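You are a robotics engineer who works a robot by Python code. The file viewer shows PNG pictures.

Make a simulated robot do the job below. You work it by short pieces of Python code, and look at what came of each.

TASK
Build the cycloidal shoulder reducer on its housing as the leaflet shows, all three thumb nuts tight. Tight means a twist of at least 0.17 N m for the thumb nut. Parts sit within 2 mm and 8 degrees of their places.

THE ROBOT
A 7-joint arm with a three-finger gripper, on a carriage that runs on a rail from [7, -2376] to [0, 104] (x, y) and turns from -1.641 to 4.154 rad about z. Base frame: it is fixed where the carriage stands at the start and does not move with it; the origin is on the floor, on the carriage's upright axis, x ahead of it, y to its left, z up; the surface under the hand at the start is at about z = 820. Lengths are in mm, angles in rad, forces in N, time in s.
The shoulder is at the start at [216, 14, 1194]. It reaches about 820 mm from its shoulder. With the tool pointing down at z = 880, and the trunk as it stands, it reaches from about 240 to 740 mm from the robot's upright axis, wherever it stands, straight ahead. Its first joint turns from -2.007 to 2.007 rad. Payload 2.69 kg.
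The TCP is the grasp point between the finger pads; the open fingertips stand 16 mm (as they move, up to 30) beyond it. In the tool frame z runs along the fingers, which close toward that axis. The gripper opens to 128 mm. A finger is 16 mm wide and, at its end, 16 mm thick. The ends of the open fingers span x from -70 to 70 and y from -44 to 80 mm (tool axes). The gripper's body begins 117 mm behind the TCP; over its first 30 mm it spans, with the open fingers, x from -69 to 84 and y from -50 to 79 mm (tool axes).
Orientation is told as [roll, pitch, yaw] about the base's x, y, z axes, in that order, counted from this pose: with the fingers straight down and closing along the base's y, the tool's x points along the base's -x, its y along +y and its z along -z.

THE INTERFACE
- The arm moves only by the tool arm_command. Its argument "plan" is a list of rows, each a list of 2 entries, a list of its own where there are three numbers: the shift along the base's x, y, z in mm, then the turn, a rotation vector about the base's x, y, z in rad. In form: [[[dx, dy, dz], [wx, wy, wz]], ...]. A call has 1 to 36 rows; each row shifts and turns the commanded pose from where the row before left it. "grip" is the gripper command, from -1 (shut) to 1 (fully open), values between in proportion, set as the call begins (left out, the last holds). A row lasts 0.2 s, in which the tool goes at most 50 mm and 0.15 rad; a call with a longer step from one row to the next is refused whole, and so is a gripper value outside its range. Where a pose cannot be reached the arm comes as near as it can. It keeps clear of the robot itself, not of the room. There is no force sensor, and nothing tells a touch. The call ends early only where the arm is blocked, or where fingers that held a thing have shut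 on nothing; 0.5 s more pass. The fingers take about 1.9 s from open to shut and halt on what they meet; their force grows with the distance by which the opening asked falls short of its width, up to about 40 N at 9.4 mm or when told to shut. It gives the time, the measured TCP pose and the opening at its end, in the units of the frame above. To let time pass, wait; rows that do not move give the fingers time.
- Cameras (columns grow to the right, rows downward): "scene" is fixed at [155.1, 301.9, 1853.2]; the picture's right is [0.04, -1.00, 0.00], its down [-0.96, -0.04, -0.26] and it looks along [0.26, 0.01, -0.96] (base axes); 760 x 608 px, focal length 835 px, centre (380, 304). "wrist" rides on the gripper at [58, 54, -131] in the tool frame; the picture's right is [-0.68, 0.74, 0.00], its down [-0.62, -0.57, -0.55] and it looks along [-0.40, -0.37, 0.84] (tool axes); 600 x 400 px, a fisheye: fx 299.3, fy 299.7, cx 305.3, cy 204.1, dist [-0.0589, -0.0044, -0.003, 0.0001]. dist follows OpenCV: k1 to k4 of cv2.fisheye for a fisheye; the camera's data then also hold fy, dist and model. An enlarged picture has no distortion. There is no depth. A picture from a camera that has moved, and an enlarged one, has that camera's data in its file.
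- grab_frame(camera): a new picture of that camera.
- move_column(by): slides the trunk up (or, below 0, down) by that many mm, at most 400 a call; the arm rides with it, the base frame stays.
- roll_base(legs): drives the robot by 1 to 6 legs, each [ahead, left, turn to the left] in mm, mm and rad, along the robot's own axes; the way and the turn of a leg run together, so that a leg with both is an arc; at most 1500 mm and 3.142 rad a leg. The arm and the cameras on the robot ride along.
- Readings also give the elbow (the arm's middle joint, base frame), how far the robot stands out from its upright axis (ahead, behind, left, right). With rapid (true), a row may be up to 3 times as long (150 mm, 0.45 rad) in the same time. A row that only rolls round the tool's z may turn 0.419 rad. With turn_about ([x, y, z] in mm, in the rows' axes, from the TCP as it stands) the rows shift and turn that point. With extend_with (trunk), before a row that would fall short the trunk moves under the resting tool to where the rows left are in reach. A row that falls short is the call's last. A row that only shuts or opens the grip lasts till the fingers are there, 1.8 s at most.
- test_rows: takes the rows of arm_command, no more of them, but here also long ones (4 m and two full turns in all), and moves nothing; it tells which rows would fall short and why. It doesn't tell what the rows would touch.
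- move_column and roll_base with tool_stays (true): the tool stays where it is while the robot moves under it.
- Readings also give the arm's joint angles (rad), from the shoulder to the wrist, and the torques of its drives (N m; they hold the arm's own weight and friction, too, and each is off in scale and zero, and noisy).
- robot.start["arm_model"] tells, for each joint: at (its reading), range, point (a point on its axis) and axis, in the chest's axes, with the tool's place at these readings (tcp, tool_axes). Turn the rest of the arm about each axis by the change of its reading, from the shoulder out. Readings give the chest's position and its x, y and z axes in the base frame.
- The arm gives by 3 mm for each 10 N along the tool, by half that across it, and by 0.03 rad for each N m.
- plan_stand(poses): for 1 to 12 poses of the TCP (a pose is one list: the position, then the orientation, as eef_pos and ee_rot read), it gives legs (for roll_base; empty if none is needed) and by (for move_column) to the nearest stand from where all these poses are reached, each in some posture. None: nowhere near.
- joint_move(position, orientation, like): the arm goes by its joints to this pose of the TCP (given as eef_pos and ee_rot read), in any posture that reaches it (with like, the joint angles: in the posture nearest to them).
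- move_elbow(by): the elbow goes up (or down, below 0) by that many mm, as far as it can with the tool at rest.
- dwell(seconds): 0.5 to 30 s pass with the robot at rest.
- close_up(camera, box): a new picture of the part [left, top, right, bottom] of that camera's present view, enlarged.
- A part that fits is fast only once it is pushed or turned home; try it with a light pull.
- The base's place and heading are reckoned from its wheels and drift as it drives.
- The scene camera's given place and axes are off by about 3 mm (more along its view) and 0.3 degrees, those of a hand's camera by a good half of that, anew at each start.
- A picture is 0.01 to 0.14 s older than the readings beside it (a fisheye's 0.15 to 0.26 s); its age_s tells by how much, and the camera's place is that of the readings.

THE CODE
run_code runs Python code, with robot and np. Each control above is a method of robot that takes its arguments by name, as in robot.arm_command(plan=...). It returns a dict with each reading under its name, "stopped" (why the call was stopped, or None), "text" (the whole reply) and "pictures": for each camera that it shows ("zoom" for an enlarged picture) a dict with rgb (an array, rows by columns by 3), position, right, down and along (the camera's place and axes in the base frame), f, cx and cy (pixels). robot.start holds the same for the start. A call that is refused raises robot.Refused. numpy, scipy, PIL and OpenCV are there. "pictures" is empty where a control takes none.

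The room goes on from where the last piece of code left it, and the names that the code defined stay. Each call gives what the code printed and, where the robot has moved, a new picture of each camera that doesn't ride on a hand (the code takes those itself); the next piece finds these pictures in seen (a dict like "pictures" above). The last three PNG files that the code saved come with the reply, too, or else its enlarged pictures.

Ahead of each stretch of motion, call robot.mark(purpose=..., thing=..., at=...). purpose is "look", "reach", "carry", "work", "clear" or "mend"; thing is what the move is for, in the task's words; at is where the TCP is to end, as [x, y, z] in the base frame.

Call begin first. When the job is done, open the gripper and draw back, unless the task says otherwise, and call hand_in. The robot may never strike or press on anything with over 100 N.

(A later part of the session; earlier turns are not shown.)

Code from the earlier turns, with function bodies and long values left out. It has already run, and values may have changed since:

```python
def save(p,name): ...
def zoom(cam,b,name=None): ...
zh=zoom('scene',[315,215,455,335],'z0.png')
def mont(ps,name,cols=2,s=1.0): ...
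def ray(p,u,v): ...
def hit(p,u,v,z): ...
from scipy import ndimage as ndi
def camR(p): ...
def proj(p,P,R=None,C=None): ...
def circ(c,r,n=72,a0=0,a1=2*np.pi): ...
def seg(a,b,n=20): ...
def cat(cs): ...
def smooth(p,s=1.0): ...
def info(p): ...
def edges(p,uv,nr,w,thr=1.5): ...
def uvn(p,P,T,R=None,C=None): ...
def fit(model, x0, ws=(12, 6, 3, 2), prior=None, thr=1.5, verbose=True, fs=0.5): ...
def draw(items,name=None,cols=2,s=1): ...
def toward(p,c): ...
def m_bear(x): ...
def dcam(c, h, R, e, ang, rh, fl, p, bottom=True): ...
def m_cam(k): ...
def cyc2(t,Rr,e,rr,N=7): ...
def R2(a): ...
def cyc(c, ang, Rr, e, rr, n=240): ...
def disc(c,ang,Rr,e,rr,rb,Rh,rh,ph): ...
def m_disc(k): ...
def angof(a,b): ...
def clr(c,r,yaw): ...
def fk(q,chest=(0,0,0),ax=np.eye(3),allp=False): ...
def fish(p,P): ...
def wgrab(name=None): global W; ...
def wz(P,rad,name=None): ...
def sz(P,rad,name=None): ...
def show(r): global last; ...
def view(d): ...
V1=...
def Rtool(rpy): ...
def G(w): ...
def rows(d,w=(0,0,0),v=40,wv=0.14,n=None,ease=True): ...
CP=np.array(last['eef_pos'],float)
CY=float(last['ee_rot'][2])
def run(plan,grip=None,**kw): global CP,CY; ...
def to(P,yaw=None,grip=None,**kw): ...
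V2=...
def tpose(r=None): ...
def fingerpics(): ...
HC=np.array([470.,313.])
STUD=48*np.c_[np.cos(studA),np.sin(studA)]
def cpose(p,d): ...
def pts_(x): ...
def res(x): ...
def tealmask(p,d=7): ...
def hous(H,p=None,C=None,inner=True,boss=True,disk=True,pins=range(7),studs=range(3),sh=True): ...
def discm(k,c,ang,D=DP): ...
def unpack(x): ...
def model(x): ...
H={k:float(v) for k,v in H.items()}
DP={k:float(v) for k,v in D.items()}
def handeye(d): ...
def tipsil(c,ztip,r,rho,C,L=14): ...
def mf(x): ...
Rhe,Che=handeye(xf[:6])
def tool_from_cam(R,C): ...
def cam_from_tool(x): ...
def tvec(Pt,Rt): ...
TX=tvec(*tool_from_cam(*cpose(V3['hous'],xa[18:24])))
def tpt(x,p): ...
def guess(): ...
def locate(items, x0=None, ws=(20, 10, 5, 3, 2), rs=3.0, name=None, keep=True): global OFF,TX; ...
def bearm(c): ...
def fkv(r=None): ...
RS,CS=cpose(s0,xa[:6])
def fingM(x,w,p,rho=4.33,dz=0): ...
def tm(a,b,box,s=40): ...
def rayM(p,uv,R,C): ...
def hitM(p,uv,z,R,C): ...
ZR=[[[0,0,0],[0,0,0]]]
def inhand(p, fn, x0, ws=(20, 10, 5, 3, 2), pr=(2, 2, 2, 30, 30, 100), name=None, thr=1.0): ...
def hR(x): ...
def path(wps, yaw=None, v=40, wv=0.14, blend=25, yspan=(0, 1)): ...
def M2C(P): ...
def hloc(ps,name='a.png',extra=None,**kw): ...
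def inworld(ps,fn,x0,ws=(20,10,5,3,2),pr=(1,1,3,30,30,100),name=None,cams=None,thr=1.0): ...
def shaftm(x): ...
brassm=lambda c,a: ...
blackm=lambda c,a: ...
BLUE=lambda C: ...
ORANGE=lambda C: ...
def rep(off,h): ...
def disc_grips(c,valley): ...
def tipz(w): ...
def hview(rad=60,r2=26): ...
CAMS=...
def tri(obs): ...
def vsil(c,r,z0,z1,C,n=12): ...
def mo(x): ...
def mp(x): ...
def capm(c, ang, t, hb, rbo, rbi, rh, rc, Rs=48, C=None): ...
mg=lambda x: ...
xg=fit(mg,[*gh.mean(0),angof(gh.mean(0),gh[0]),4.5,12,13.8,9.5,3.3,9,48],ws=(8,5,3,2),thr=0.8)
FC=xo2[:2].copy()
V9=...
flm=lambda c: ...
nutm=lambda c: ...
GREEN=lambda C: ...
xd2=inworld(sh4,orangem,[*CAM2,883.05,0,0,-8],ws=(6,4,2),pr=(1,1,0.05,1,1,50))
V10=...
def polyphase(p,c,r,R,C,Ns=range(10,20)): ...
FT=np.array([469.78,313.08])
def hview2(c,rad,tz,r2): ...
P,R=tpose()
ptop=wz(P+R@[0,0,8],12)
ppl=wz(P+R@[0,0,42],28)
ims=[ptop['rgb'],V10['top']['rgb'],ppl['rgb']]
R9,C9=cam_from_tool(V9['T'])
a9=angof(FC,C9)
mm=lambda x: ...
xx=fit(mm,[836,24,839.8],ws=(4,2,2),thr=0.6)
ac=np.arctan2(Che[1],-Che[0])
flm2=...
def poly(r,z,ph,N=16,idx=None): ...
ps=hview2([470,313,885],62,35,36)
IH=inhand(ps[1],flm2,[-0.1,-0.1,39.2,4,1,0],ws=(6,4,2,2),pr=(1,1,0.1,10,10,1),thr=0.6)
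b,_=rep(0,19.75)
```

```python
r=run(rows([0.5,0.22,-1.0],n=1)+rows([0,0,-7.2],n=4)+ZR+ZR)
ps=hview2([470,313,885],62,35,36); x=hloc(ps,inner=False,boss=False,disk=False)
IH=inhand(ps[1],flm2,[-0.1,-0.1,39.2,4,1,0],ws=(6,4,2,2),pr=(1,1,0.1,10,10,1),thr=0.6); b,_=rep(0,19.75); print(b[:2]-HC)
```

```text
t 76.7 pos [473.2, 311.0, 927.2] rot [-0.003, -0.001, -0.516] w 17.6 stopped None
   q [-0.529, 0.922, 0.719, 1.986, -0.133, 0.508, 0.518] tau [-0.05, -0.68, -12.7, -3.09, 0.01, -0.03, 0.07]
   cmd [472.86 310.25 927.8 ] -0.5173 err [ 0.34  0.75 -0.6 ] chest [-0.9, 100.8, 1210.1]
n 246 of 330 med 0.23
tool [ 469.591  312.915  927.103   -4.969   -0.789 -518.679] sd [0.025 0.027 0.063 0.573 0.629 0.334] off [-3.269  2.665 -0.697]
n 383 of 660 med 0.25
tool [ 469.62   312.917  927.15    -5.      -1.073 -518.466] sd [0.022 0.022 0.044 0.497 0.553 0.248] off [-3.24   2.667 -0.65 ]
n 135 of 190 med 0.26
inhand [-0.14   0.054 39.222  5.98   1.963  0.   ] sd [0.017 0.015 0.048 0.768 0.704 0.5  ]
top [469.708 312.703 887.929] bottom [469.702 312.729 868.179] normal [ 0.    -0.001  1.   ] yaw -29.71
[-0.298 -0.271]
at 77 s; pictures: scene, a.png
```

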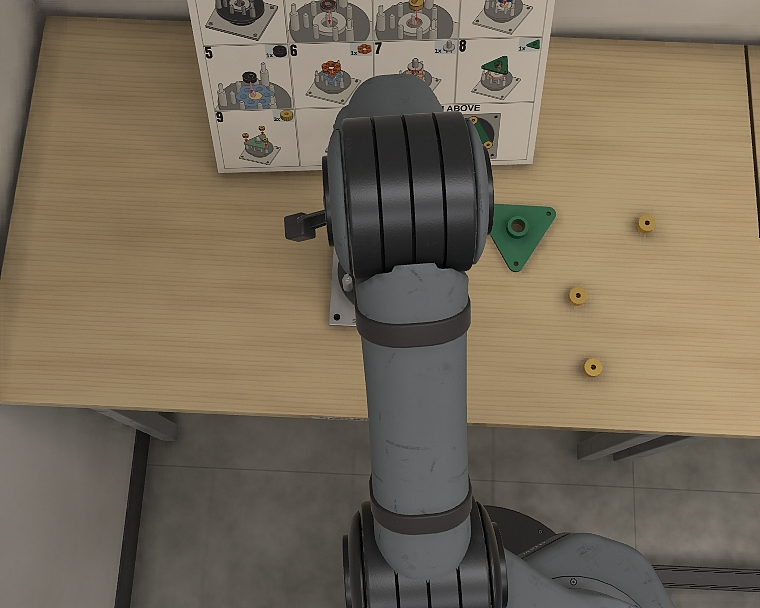

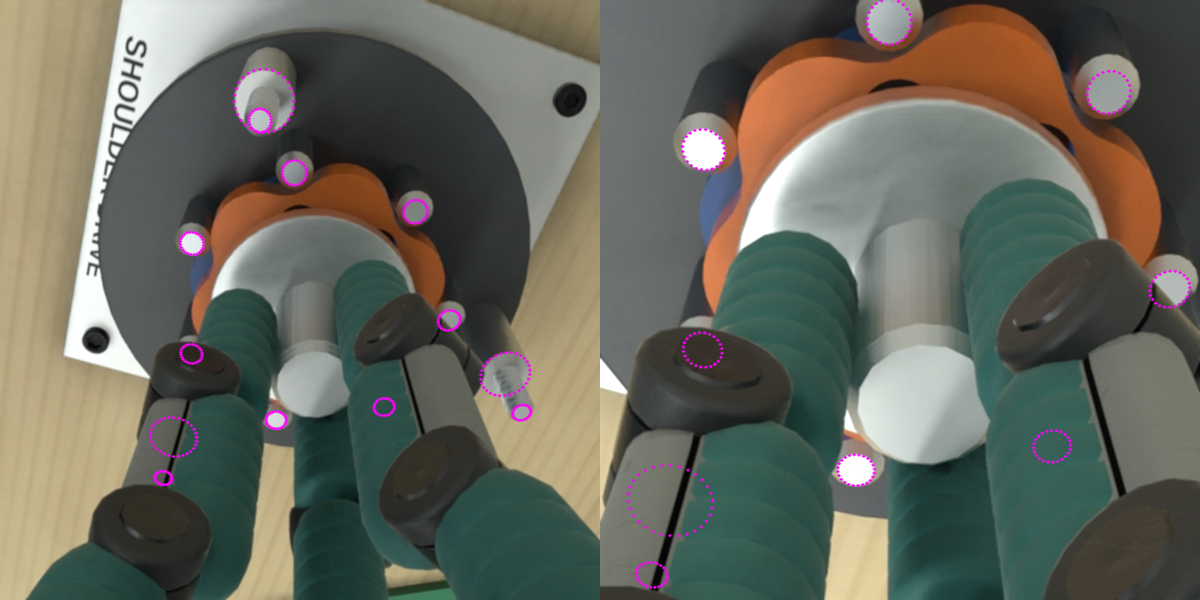

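```python
robot.mark(purpose='clear',thing='output flange',at=[473,310,960])
r=run(ZR,G(25))
r=run(rows([0,0,8],n=1)+rows([0,0,24],n=2),G(38))
OFF=np.array([-3.0,2.2,-0.6]); GC=xg[:2].copy()
robot.mark(purpose='reach',thing='green cap',at=[549,137.5,857])
r=run(path([M2C([478,295,972]),M2C([530,175,945]),M2C([*GC,905]),M2C([*GC,872])],blend=35)+ZR+ZR)
V11=view({'green':(M2C([*GC,828]),62)})
x=locate([(V11['green'],GREEN)],name='a.png'); print(tpt(x,[0,0,27]),GC)
sh5=sz([474,312,895],40,'b.png'); asn=angof(HC,CS)
xfl=inworld(sh5,cat([circ([0,0,31.18],7.44,80),circ([0,0,0],23.63,120)]),[469.7,312.8,887.8,0,0,0],ws=(6,4,2),pr=(1,1,0.05,10,10,1))
```

```text
t 77.3 pos [473.3, 311.0, 927.2] rot [-0.001, -0.001, -0.516] w 24.8 stopped None
   q [-0.529, 0.922, 0.719, 1.986, -0.133, 0.508, 0.518] tau [0.1, -0.58, -12.48, -3.09, -0.04, 0.09, 0.1]
   cmd [472.86 310.25 927.8 ] -0.5173 err [ 0.44  0.75 -0.6 ] chest [-0.9, 100.8, 1210.1]
t 78.4 pos [472.3, 310.2, 959.2] rot [-0.001, -0.001, -0.516] w 37.9 stopped None
   q [-0.513, 0.904, 0.625, 1.993, -0.159, 0.609, 0.492] tau [0.44, -0.9, -11.68, -3.53, -0.11, 0.17, 0.14]
   cmd [472.86 310.25 959.8 ] -0.5173 err [-0.56 -0.05 -0.6 ] chest [-1.0, 100.7, 1210.1]
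t 80.6 pos [549.3, 138.0, 871.8] rot [-0.001, 0.001, -0.516] w 37.9 stopped None
   q [-0.145, 0.902, 0.955, 1.752, -0.134, 0.506, 0.155] tau [-0.43, -0.06, -14.29, -2.74, 0.03, -0.01, 0.11]
   cmd [548.85  137.533 872.6  ] -0.5173 err [ 0.45   0.467 -0.8  ] chest [-1.0, 100.8, 1210.1]
n 308 of 390 med 0.19
tool [ 545.465  138.842  871.499   -3.614    0.804 -517.972] sd [0.033 0.033 0.048 0.641 0.647 0.331] off [-3.384  1.309 -1.101]
[545.398 138.768 844.5  ] [545.85  139.733]
n 200 of 200 med 0.39
inworld [469.819 312.548 887.807 -10.5    -3.318  -0.001] sd [0.018 0.016 0.025 0.649 0.618 0.5  ]
at 81 s; pictures: scene, a.png, b.png
```

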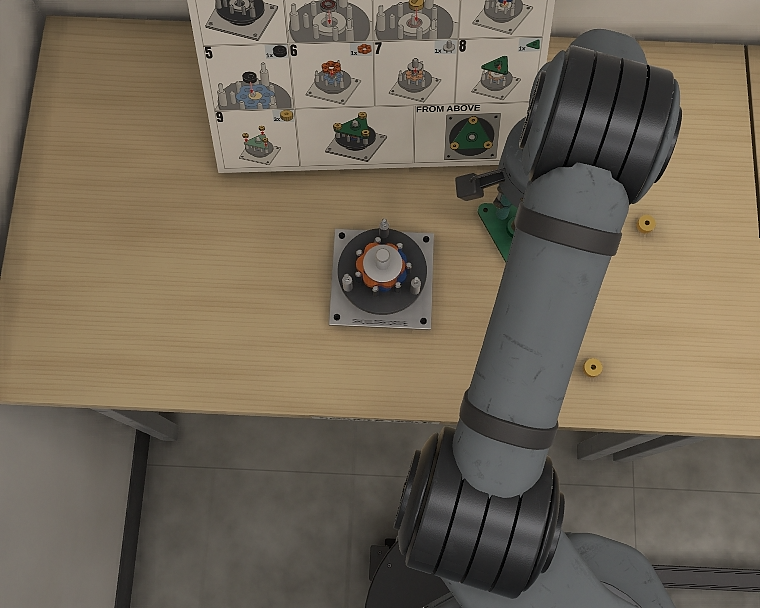

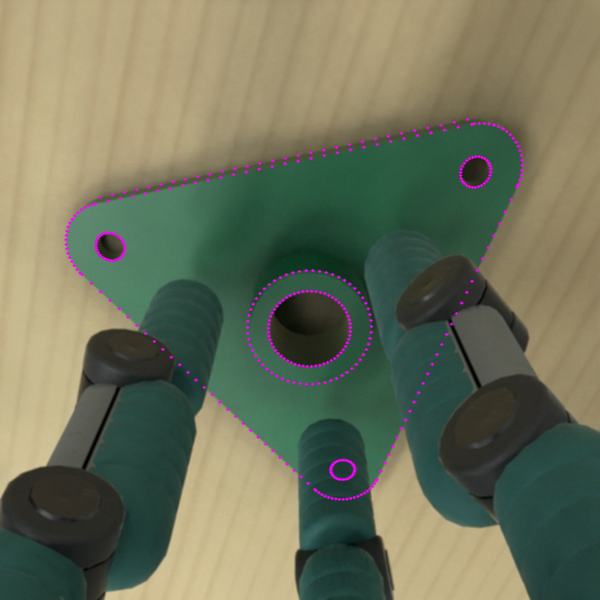

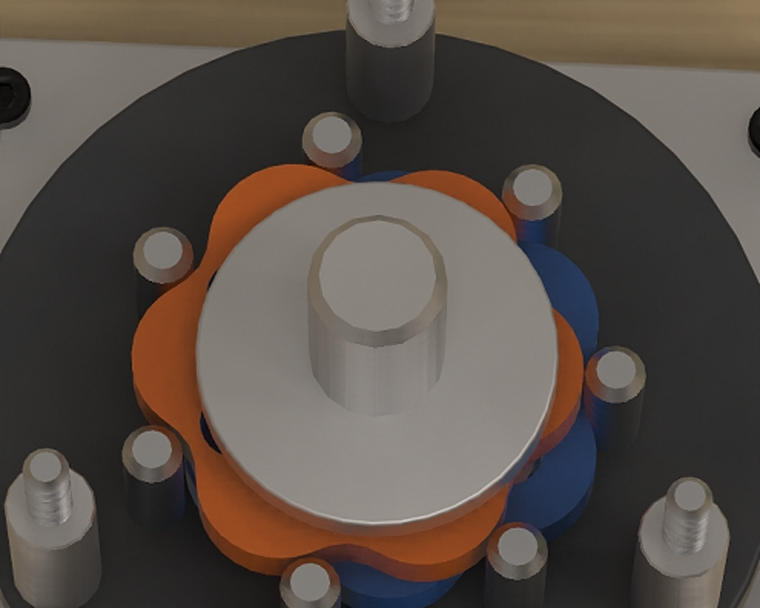

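```python
r=run(rows([0.45,0.95,-7],n=1)+rows([0,0,-8.4],n=2))
r=run(ZR,G(21))
assert 25<r['grip_width']<30
robot.mark(purpose='carry',thing='green cap',at=[473,310.5,925.5])
OFF=np.array([-3.1,2.4,-0.7])
r=run(path([CP+[0,3,90],M2C([492,262,970]),M2C([469.85,312.95,970]),M2C([469.85,312.95,958])],yaw=CY+np.radians(60.9),yspan=(0.06,0.95),v=34)+ZR+ZR)
capm0=capm([0,0,0],0,*xg[4:])
def capview():
    global IH,ps
    wgrab(); P,R=tpose(); ps=[wz(M2C([470,313,885]),75),wz(P+R@[0,0,30],62)]
    for i in (1,2): ps.append(wz(M2C([*(HC+STUD[i]),905]),20))
    return ps
ps=capview(); mont(ps,'a.png',2); save(W,'w.png')
```

```text
t 81.6 pos [550.4, 139.2, 855.9] rot [-0.004, 0.001, -0.514] w 37.9 stopped None
   q [-0.145, 0.897, 1.0, 1.733, -0.127, 0.476, 0.168] tau [-0.18, -0.39, -14.47, -2.81, -0.03, -0.02, 0.11]
   cmd [549.3   138.483 857.2  ] -0.5173 err [ 1.1    0.717 -1.3  ] chest [-0.8, 100.8, 1210.1]
t 82.3 pos [550.4, 139.2, 855.8] rot [-0.004, 0.001, -0.514] w 28.0 stopped None
   q [-0.145, 0.897, 1.0, 1.731, -0.127, 0.476, 0.168] tau [-0.03, -0.51, -14.56, -3.17, 0.01, -0.03, 0.08]
   cmd [549.3   138.483 857.2  ] -0.5173 err [ 1.1    0.717 -1.4  ] chest [-0.9, 100.8, 1210.1]
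t 85.3 pos [472.8, 311.4, 957.4] rot [0.005, 0.002, 0.548] w 28.0 stopped None
   q [-0.344, 0.684, 0.59, 2.086, -0.131, 0.545, -0.513] tau [-0.18, -0.69, -11.46, -3.45, -0.09, 0.16, 0.13]
   cmd [472.95 310.55 958.7 ] 0.5456 err [-0.15  0.85 -1.3 ] chest [-0.7, 100.9, 1210.1]
at 85 s; pictures: scene, a.png, w.png
```

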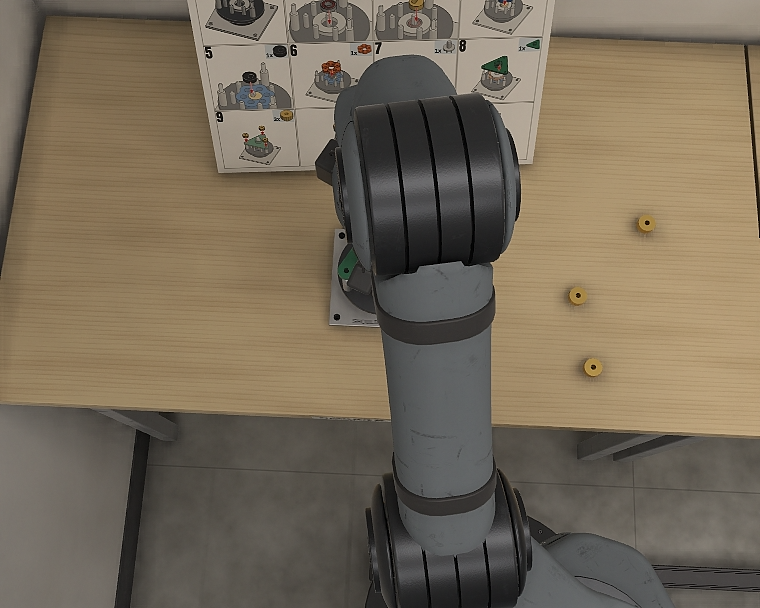

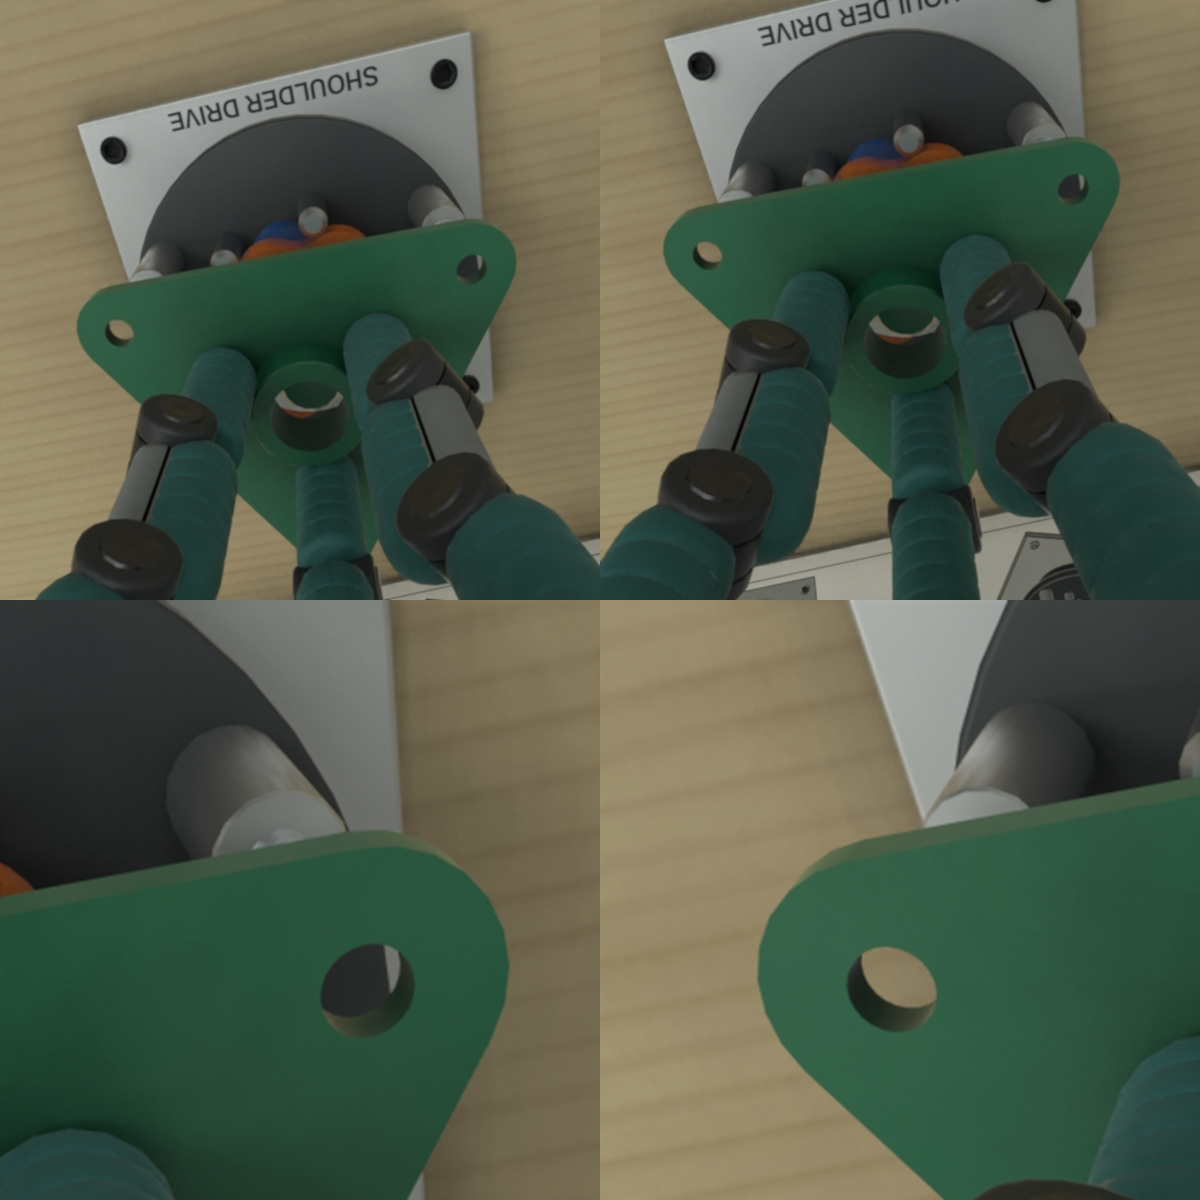

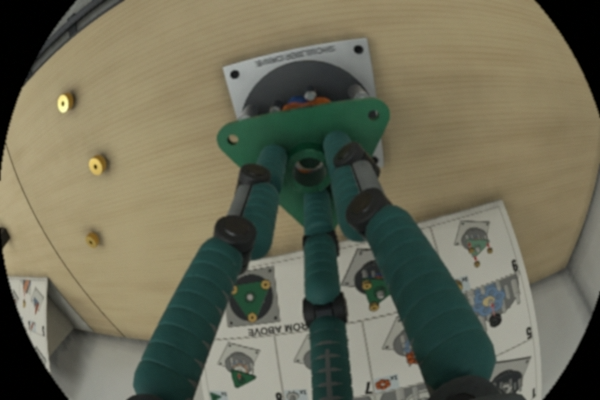

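```python
def platem(x,C,sides=range(4),screws=range(4),frac=1.0):
    cx,cy,hw,z,sd_,zs,rs_,zd,rd=x; c=np.array([cx,cy]); cs=[]
    E={0:((-hw,-hw+3),(-hw,hw-3)),1:((-hw+3,hw),(-hw+(2*hw-3)*frac,hw)),2:((-hw+3,-hw),(-hw+(2*hw-3)*frac,-hw)),3:((hw,-hw+3),(hw,hw-3))}
    for i in sides: cs.append(seg(np.r_[c+E[i][0],z],np.r_[c+E[i][1],z],50))
    for i in screws:
        q=c+sd_*np.array([(-1,-1),(-1,1),(1,1),(1,-1)][i]); a=angof(q,C)+np.pi; cs.append(circ(np.r_[q,zs],rs_,20,a-1.3,a+1.3)); cs.append(circ(np.r_[q,z+0.3],rs_,20,a+np.pi-1.3,a+np.pi+1.3))
    return cat(cs)
mm=lambda x:[(p,*platem(x,CAMS[k][1]),*CAMS[k]) for p,k in [(zh,'s'),(tealmask(V1['plate']),1),(V1['hous'],1),(tealmask(V2['plate']),2),(V2['hous'],2)]]
xpl=fit(mm,[470,313,64,826,55,829,4.25,0,0],ws=(5,3,2,2),prior=lambda x:x[7:]); print(xpl,fit.sd)
def greenmask(p):
    tealmask(p); im=smooth(p); m=(im[...,1]>im[...,0]*1.2)&(im[...,1]>im[...,2]*1.12)&(im[...,1]>30)
    q=dict(p); q['_mask']=p['_mask']|ndi.binary_dilation(ndi.binary_fill_holes(m),iterations=5); return q
def caploc(ps):
    global IH
    f=lambda C:cat([platem(xpl,C,[0,1,2],[0,1],0.3),hous(H,None,C,inner=False,boss=False,disk=False,pins=[5,6],studs=[1,2])])
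    its=[(greenmask(p),f) for p in ps]
    x=locate(its[:2],ws=(10,6,3,2),keep=False); x=locate(its,x0=x,ws=(4,3,2),name='a.png')
    IH=inhand(ps[1],capm0,[0,0,31,4,1,(xg[3]+0.517)*1000],ws=(8,4,2)); IH=inhand(ps[1:],capm0,IH,ws=(3,2),name='b.png')
    b,yw=rep(0,5); print('err',b[:2]-HC,np.degrees(yw)-120); return b,yw
b,yw=caploc(ps)
```

```text
n 1278 of 1800 med 0.25
[470.068 312.926  64.64  825.412  55.011 828.338   4.111   0.      0.   ] [0.01  0.013 0.009 0.037 0.009 0.052 0.013 0.5   0.5  ]
n 466 of 772 med 0.13
tool [469.392 312.205 957.891   2.111   0.131 545.951] sd [0.053 0.049 0.055 0.375 0.425 0.303] off [-3.558  1.655 -0.809]
n 512 of 1544 med 0.17
tool [469.498 312.246 957.912   2.13    0.989 545.774] sd [0.037 0.037 0.047 0.288 0.338 0.242] off [-3.452  1.696 -0.788]
n 238 of 360 med 0.21
inhand [  -0.174   -0.067   31.748    5.027   -2.448 1530.808] sd [0.02  0.018 0.053 1.592 1.714 0.657]
n 366 of 1080 med 0.28
inhand [  -0.167   -0.06    31.63     1.652   -5.739 1530.745] sd [0.011 0.009 0.039 1.523 1.471 0.42 ]
top [469.61  312.323 926.283] bottom [469.62  312.352 921.283] normal [-0.002 -0.006  1.   ] yaw 118.98
err [-0.38  -0.648] -1.0241366847938735
at 85 s; pictures: a.png, b.png
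```

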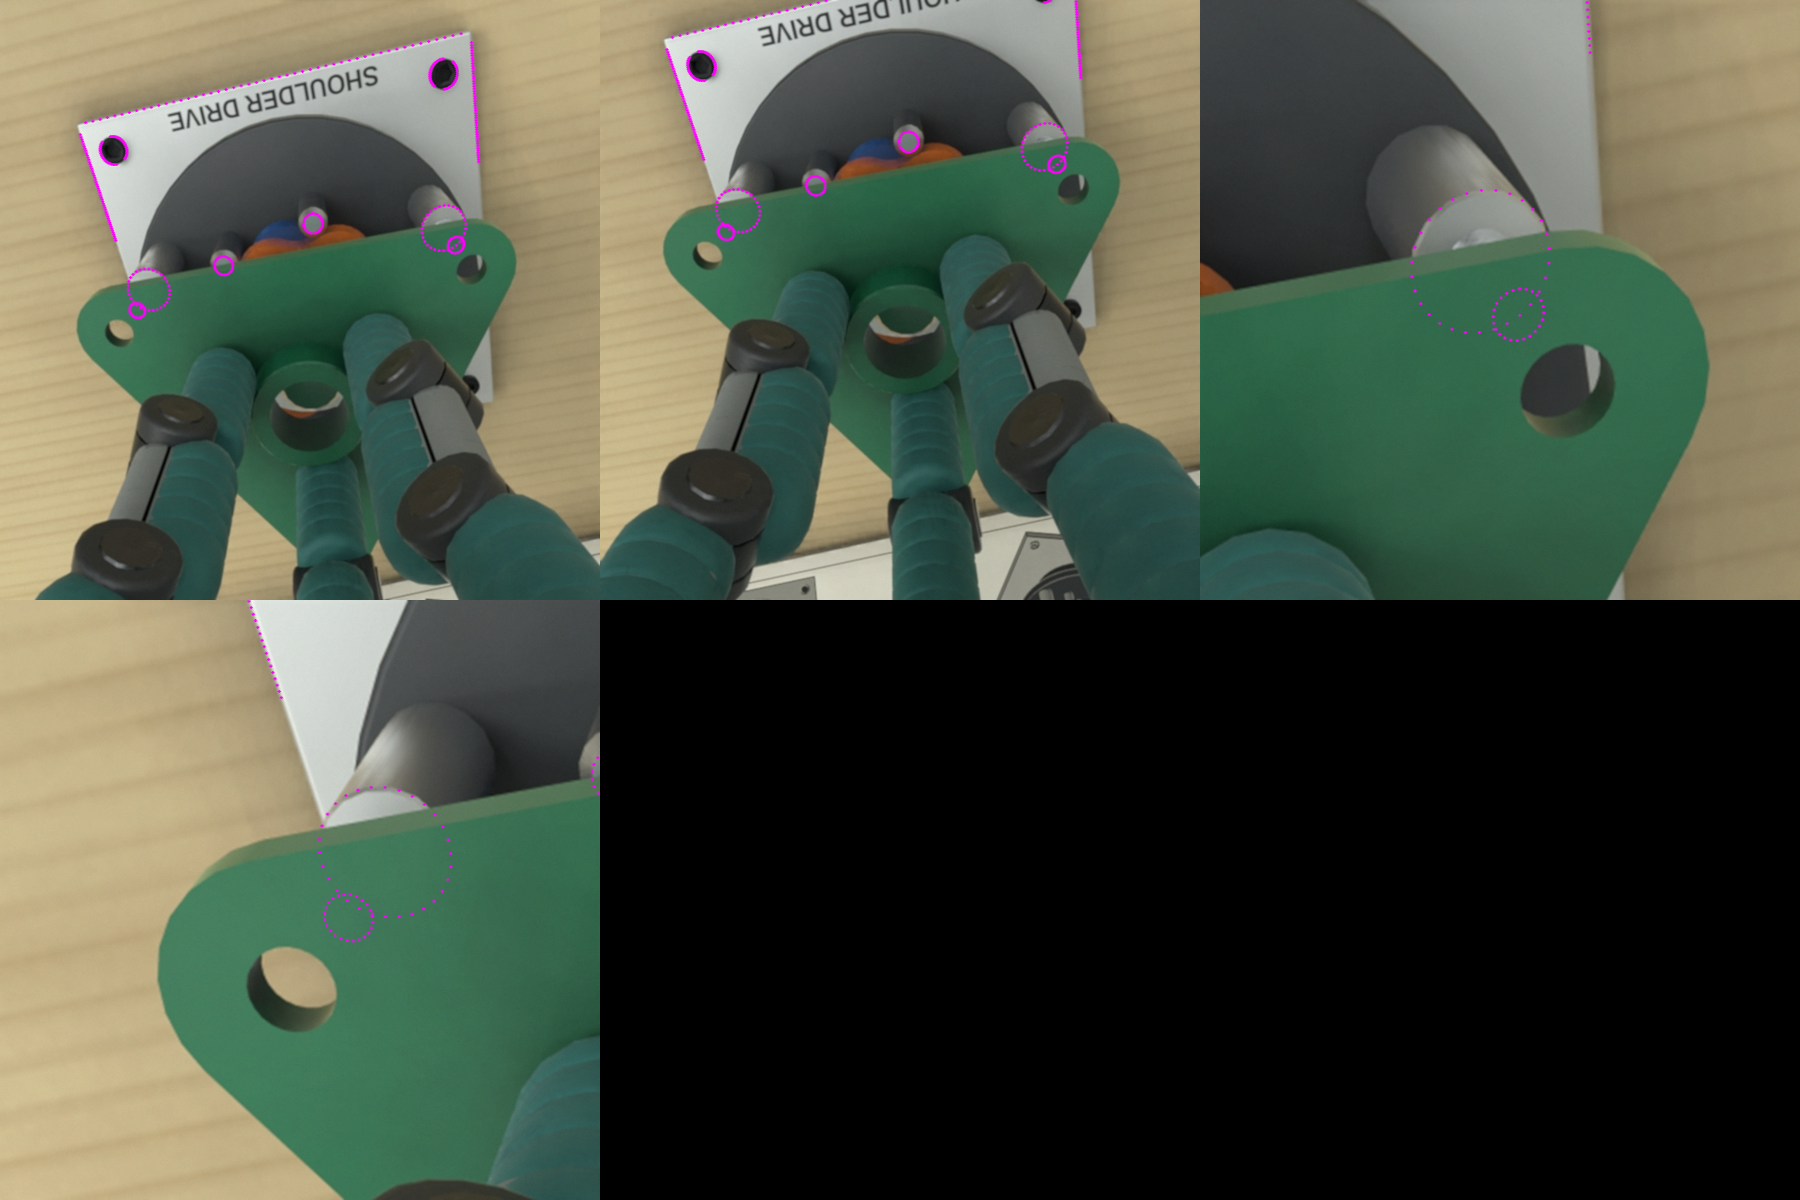

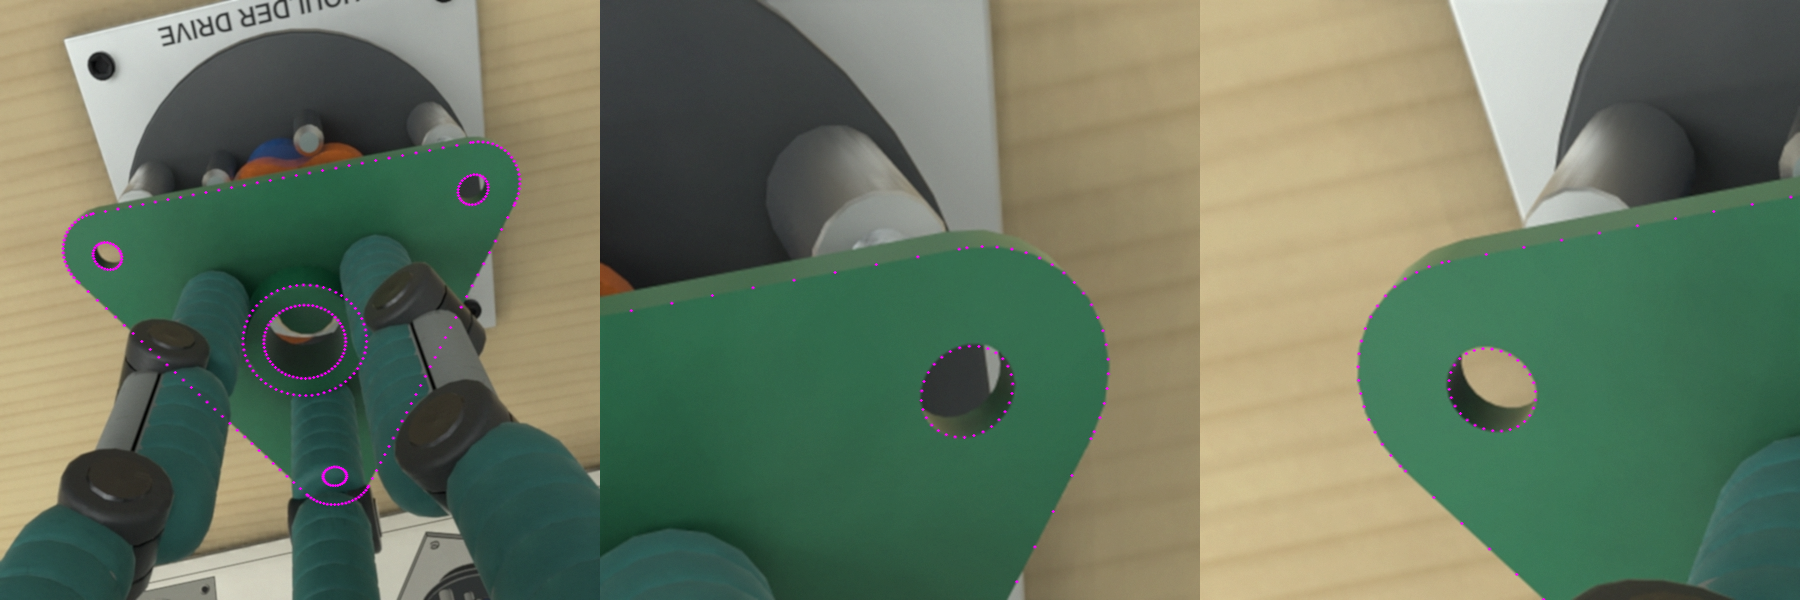

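```python
r=run(rows([0.3,0.6,-1.3],[0,0,0.017],n=1)+rows([0,0,-12],n=4)+ZR+ZR)
b,yw=caploc(capview())
```

```text
t 86.7 pos [472.5, 311.1, 944.8] rot [-0.001, -0.001, 0.563] w 28.0 stopped None
   q [-0.396, 0.749, 0.637, 2.065, -0.131, 0.506, -0.522] tau [0.1, -0.53, -12.45, -3.16, -0.08, 0.08, 0.14]
   cmd [473.25 311.15 945.4 ] 0.5626 err [-0.75 -0.05 -0.6 ] chest [-0.9, 100.9, 1210.2]
n 418 of 772 med 0.13
tool [470.317 312.843 944.083  -3.678  -1.931 560.304] sd [0.054 0.047 0.054 0.402 0.465 0.308] off [-2.933  1.693 -1.317]
n 436 of 1544 med 0.14
tool [470.387 312.879 944.085  -3.638  -1.298 560.247] sd [0.036 0.042 0.049 0.338 0.372 0.254] off [-2.863  1.729 -1.315]
n 239 of 360 med 0.26
inhand [  -0.161   -0.04    31.702    3.484   -3.285 1530.541] sd [0.021 0.019 0.058 1.658 1.883 0.72 ]
n 371 of 1080 med 0.3
inhand [  -0.159   -0.033   31.542    0.182   -6.209 1529.727] sd [0.011 0.009 0.036 1.459 1.42  0.424]
top [470.635 312.86  912.544] bottom [470.676 312.866 907.544] normal [-0.008 -0.001  1.   ] yaw 119.75
err [ 0.676 -0.134] -0.253485416714355
at 87 s; pictures: scene, a.png, b.png
```

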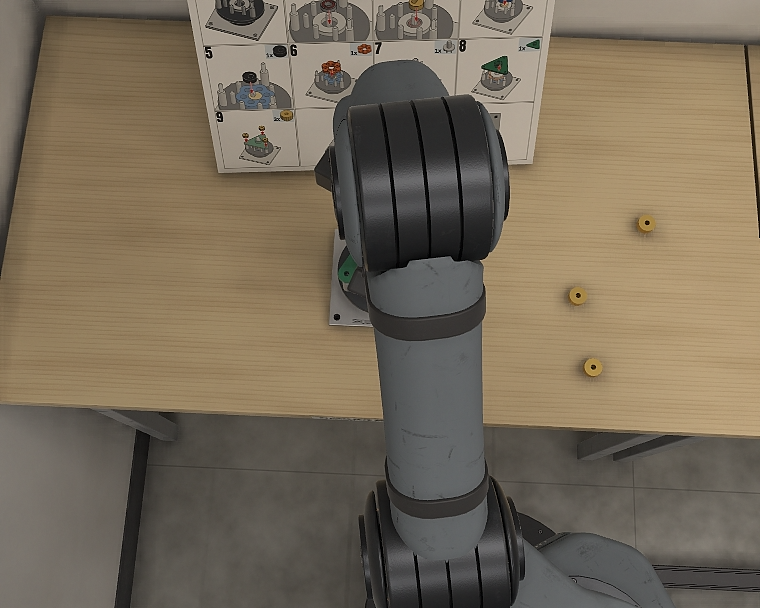

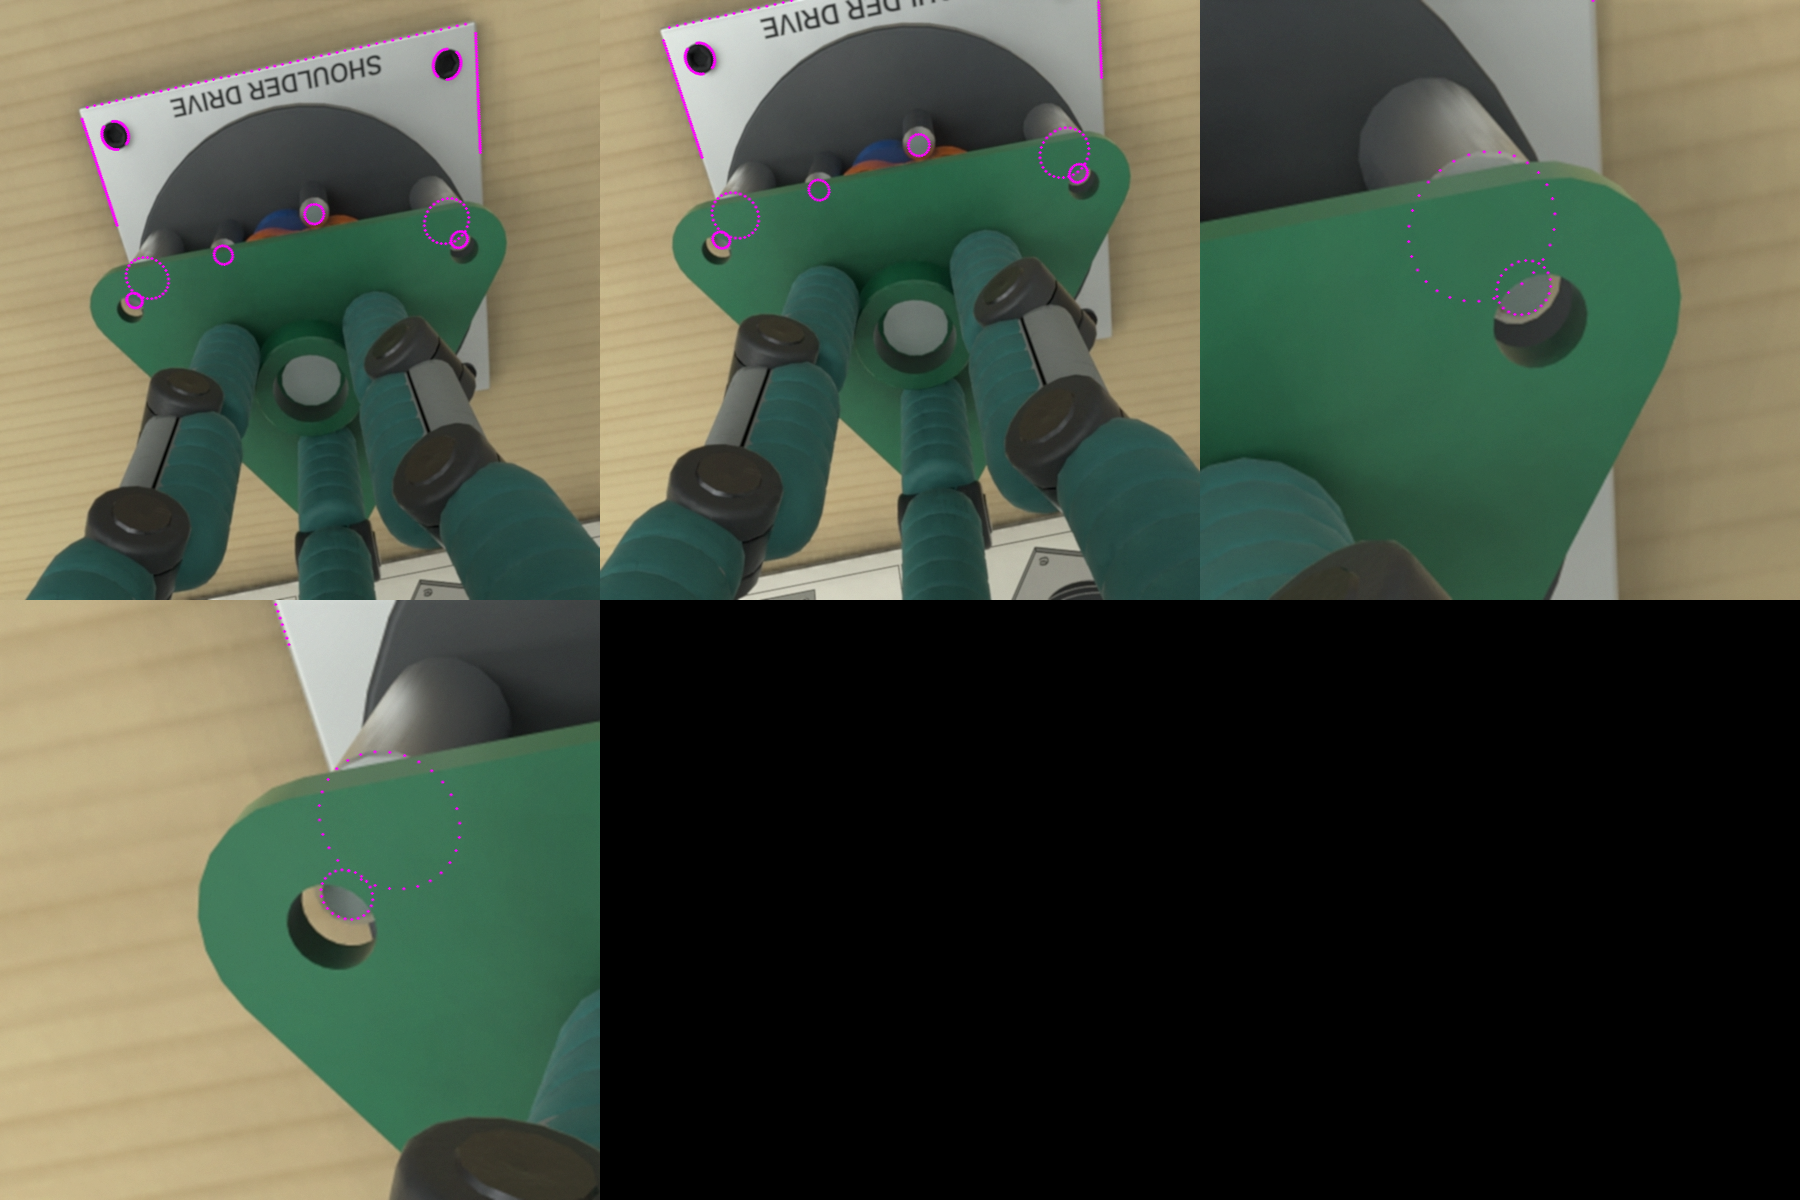

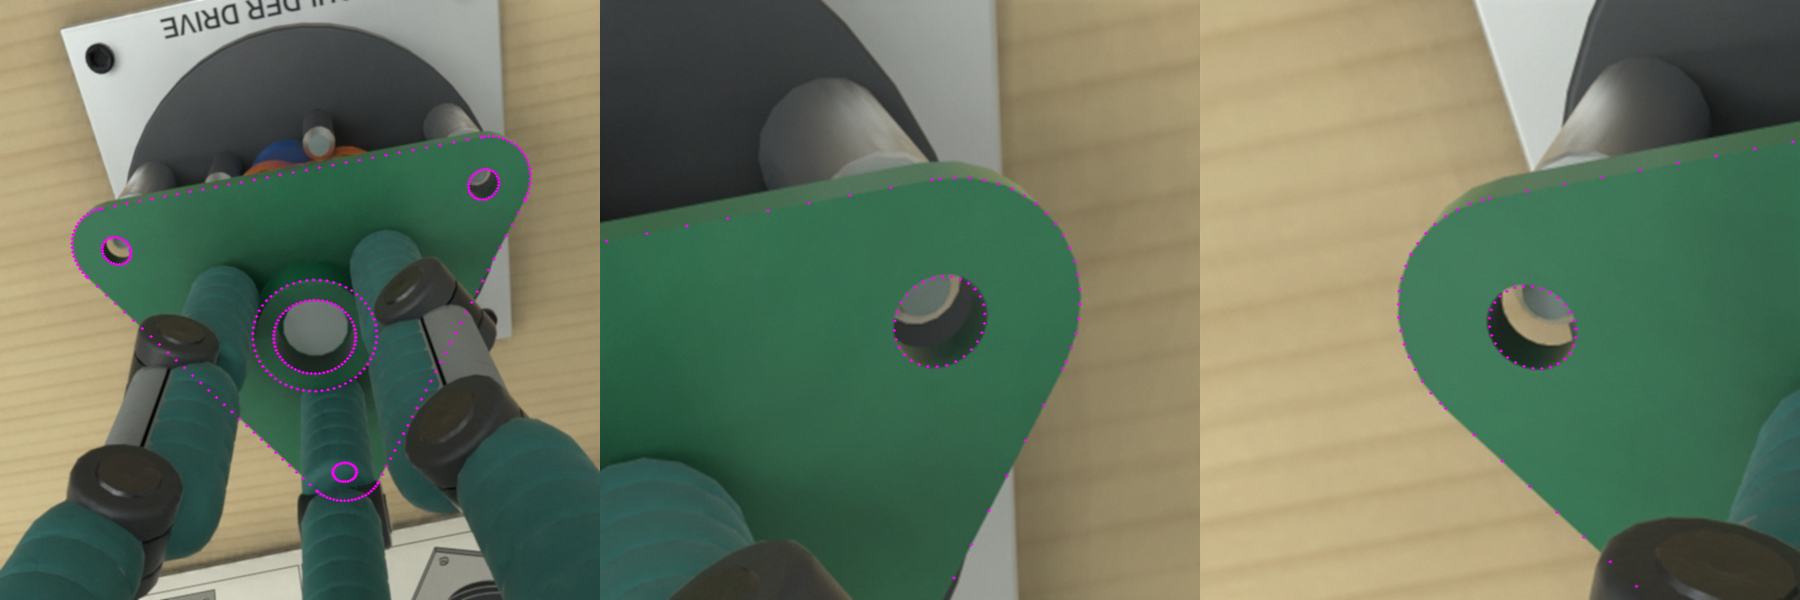

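```python
r=run(rows([-0.4,0.13,-1.0],[0,0,0.004],n=1)+rows([0,0,-7],n=4)+ZR+ZR)
b,yw=caploc(capview())
```

```text
t 88.2 pos [473.7, 311.0, 936.5] rot [-0.001, 0.001, 0.563] w 28.0 stopped None
   q [-0.398, 0.752, 0.663, 2.065, -0.122, 0.478, -0.515] tau [-0.08, -0.6, -12.28, -3.03, -0.03, 0.06, 0.09]
   cmd [472.85 311.28 937.4 ] 0.5666 err [ 0.85 -0.28 -0.9 ] chest [-0.9, 100.8, 1210.2]
n 399 of 772 med 0.12
tool [470.339 312.833 935.91   -3.12   -0.115 560.034] sd [0.063 0.053 0.052 0.475 0.559 0.312] off [-2.511  1.553 -1.49 ]
n 411 of 1544 med 0.13
tool [470.332 312.834 935.919  -3.291  -0.126 559.866] sd [0.062 0.053 0.048 0.464 0.553 0.301] off [-2.518  1.554 -1.481]
n 232 of 360 med 0.41
inhand [  -0.338    0.049   32.163  -11.45     8.78  1524.839] sd [0.023 0.024 0.063 2.018 2.289 0.913]
n 366 of 1080 med 0.42
inhand [  -0.215   -0.039   31.782   -3.571   -2.059 1528.433] sd [0.013 0.01  0.039 1.606 1.552 0.518]
top [470.594 312.828 904.137] bottom [470.622 312.805 899.137] normal [-0.005  0.005  1.   ] yaw 119.65
err [ 0.622 -0.195] -0.34960129165486364
at 88 s; pictures: scene, a.png, b.png
```

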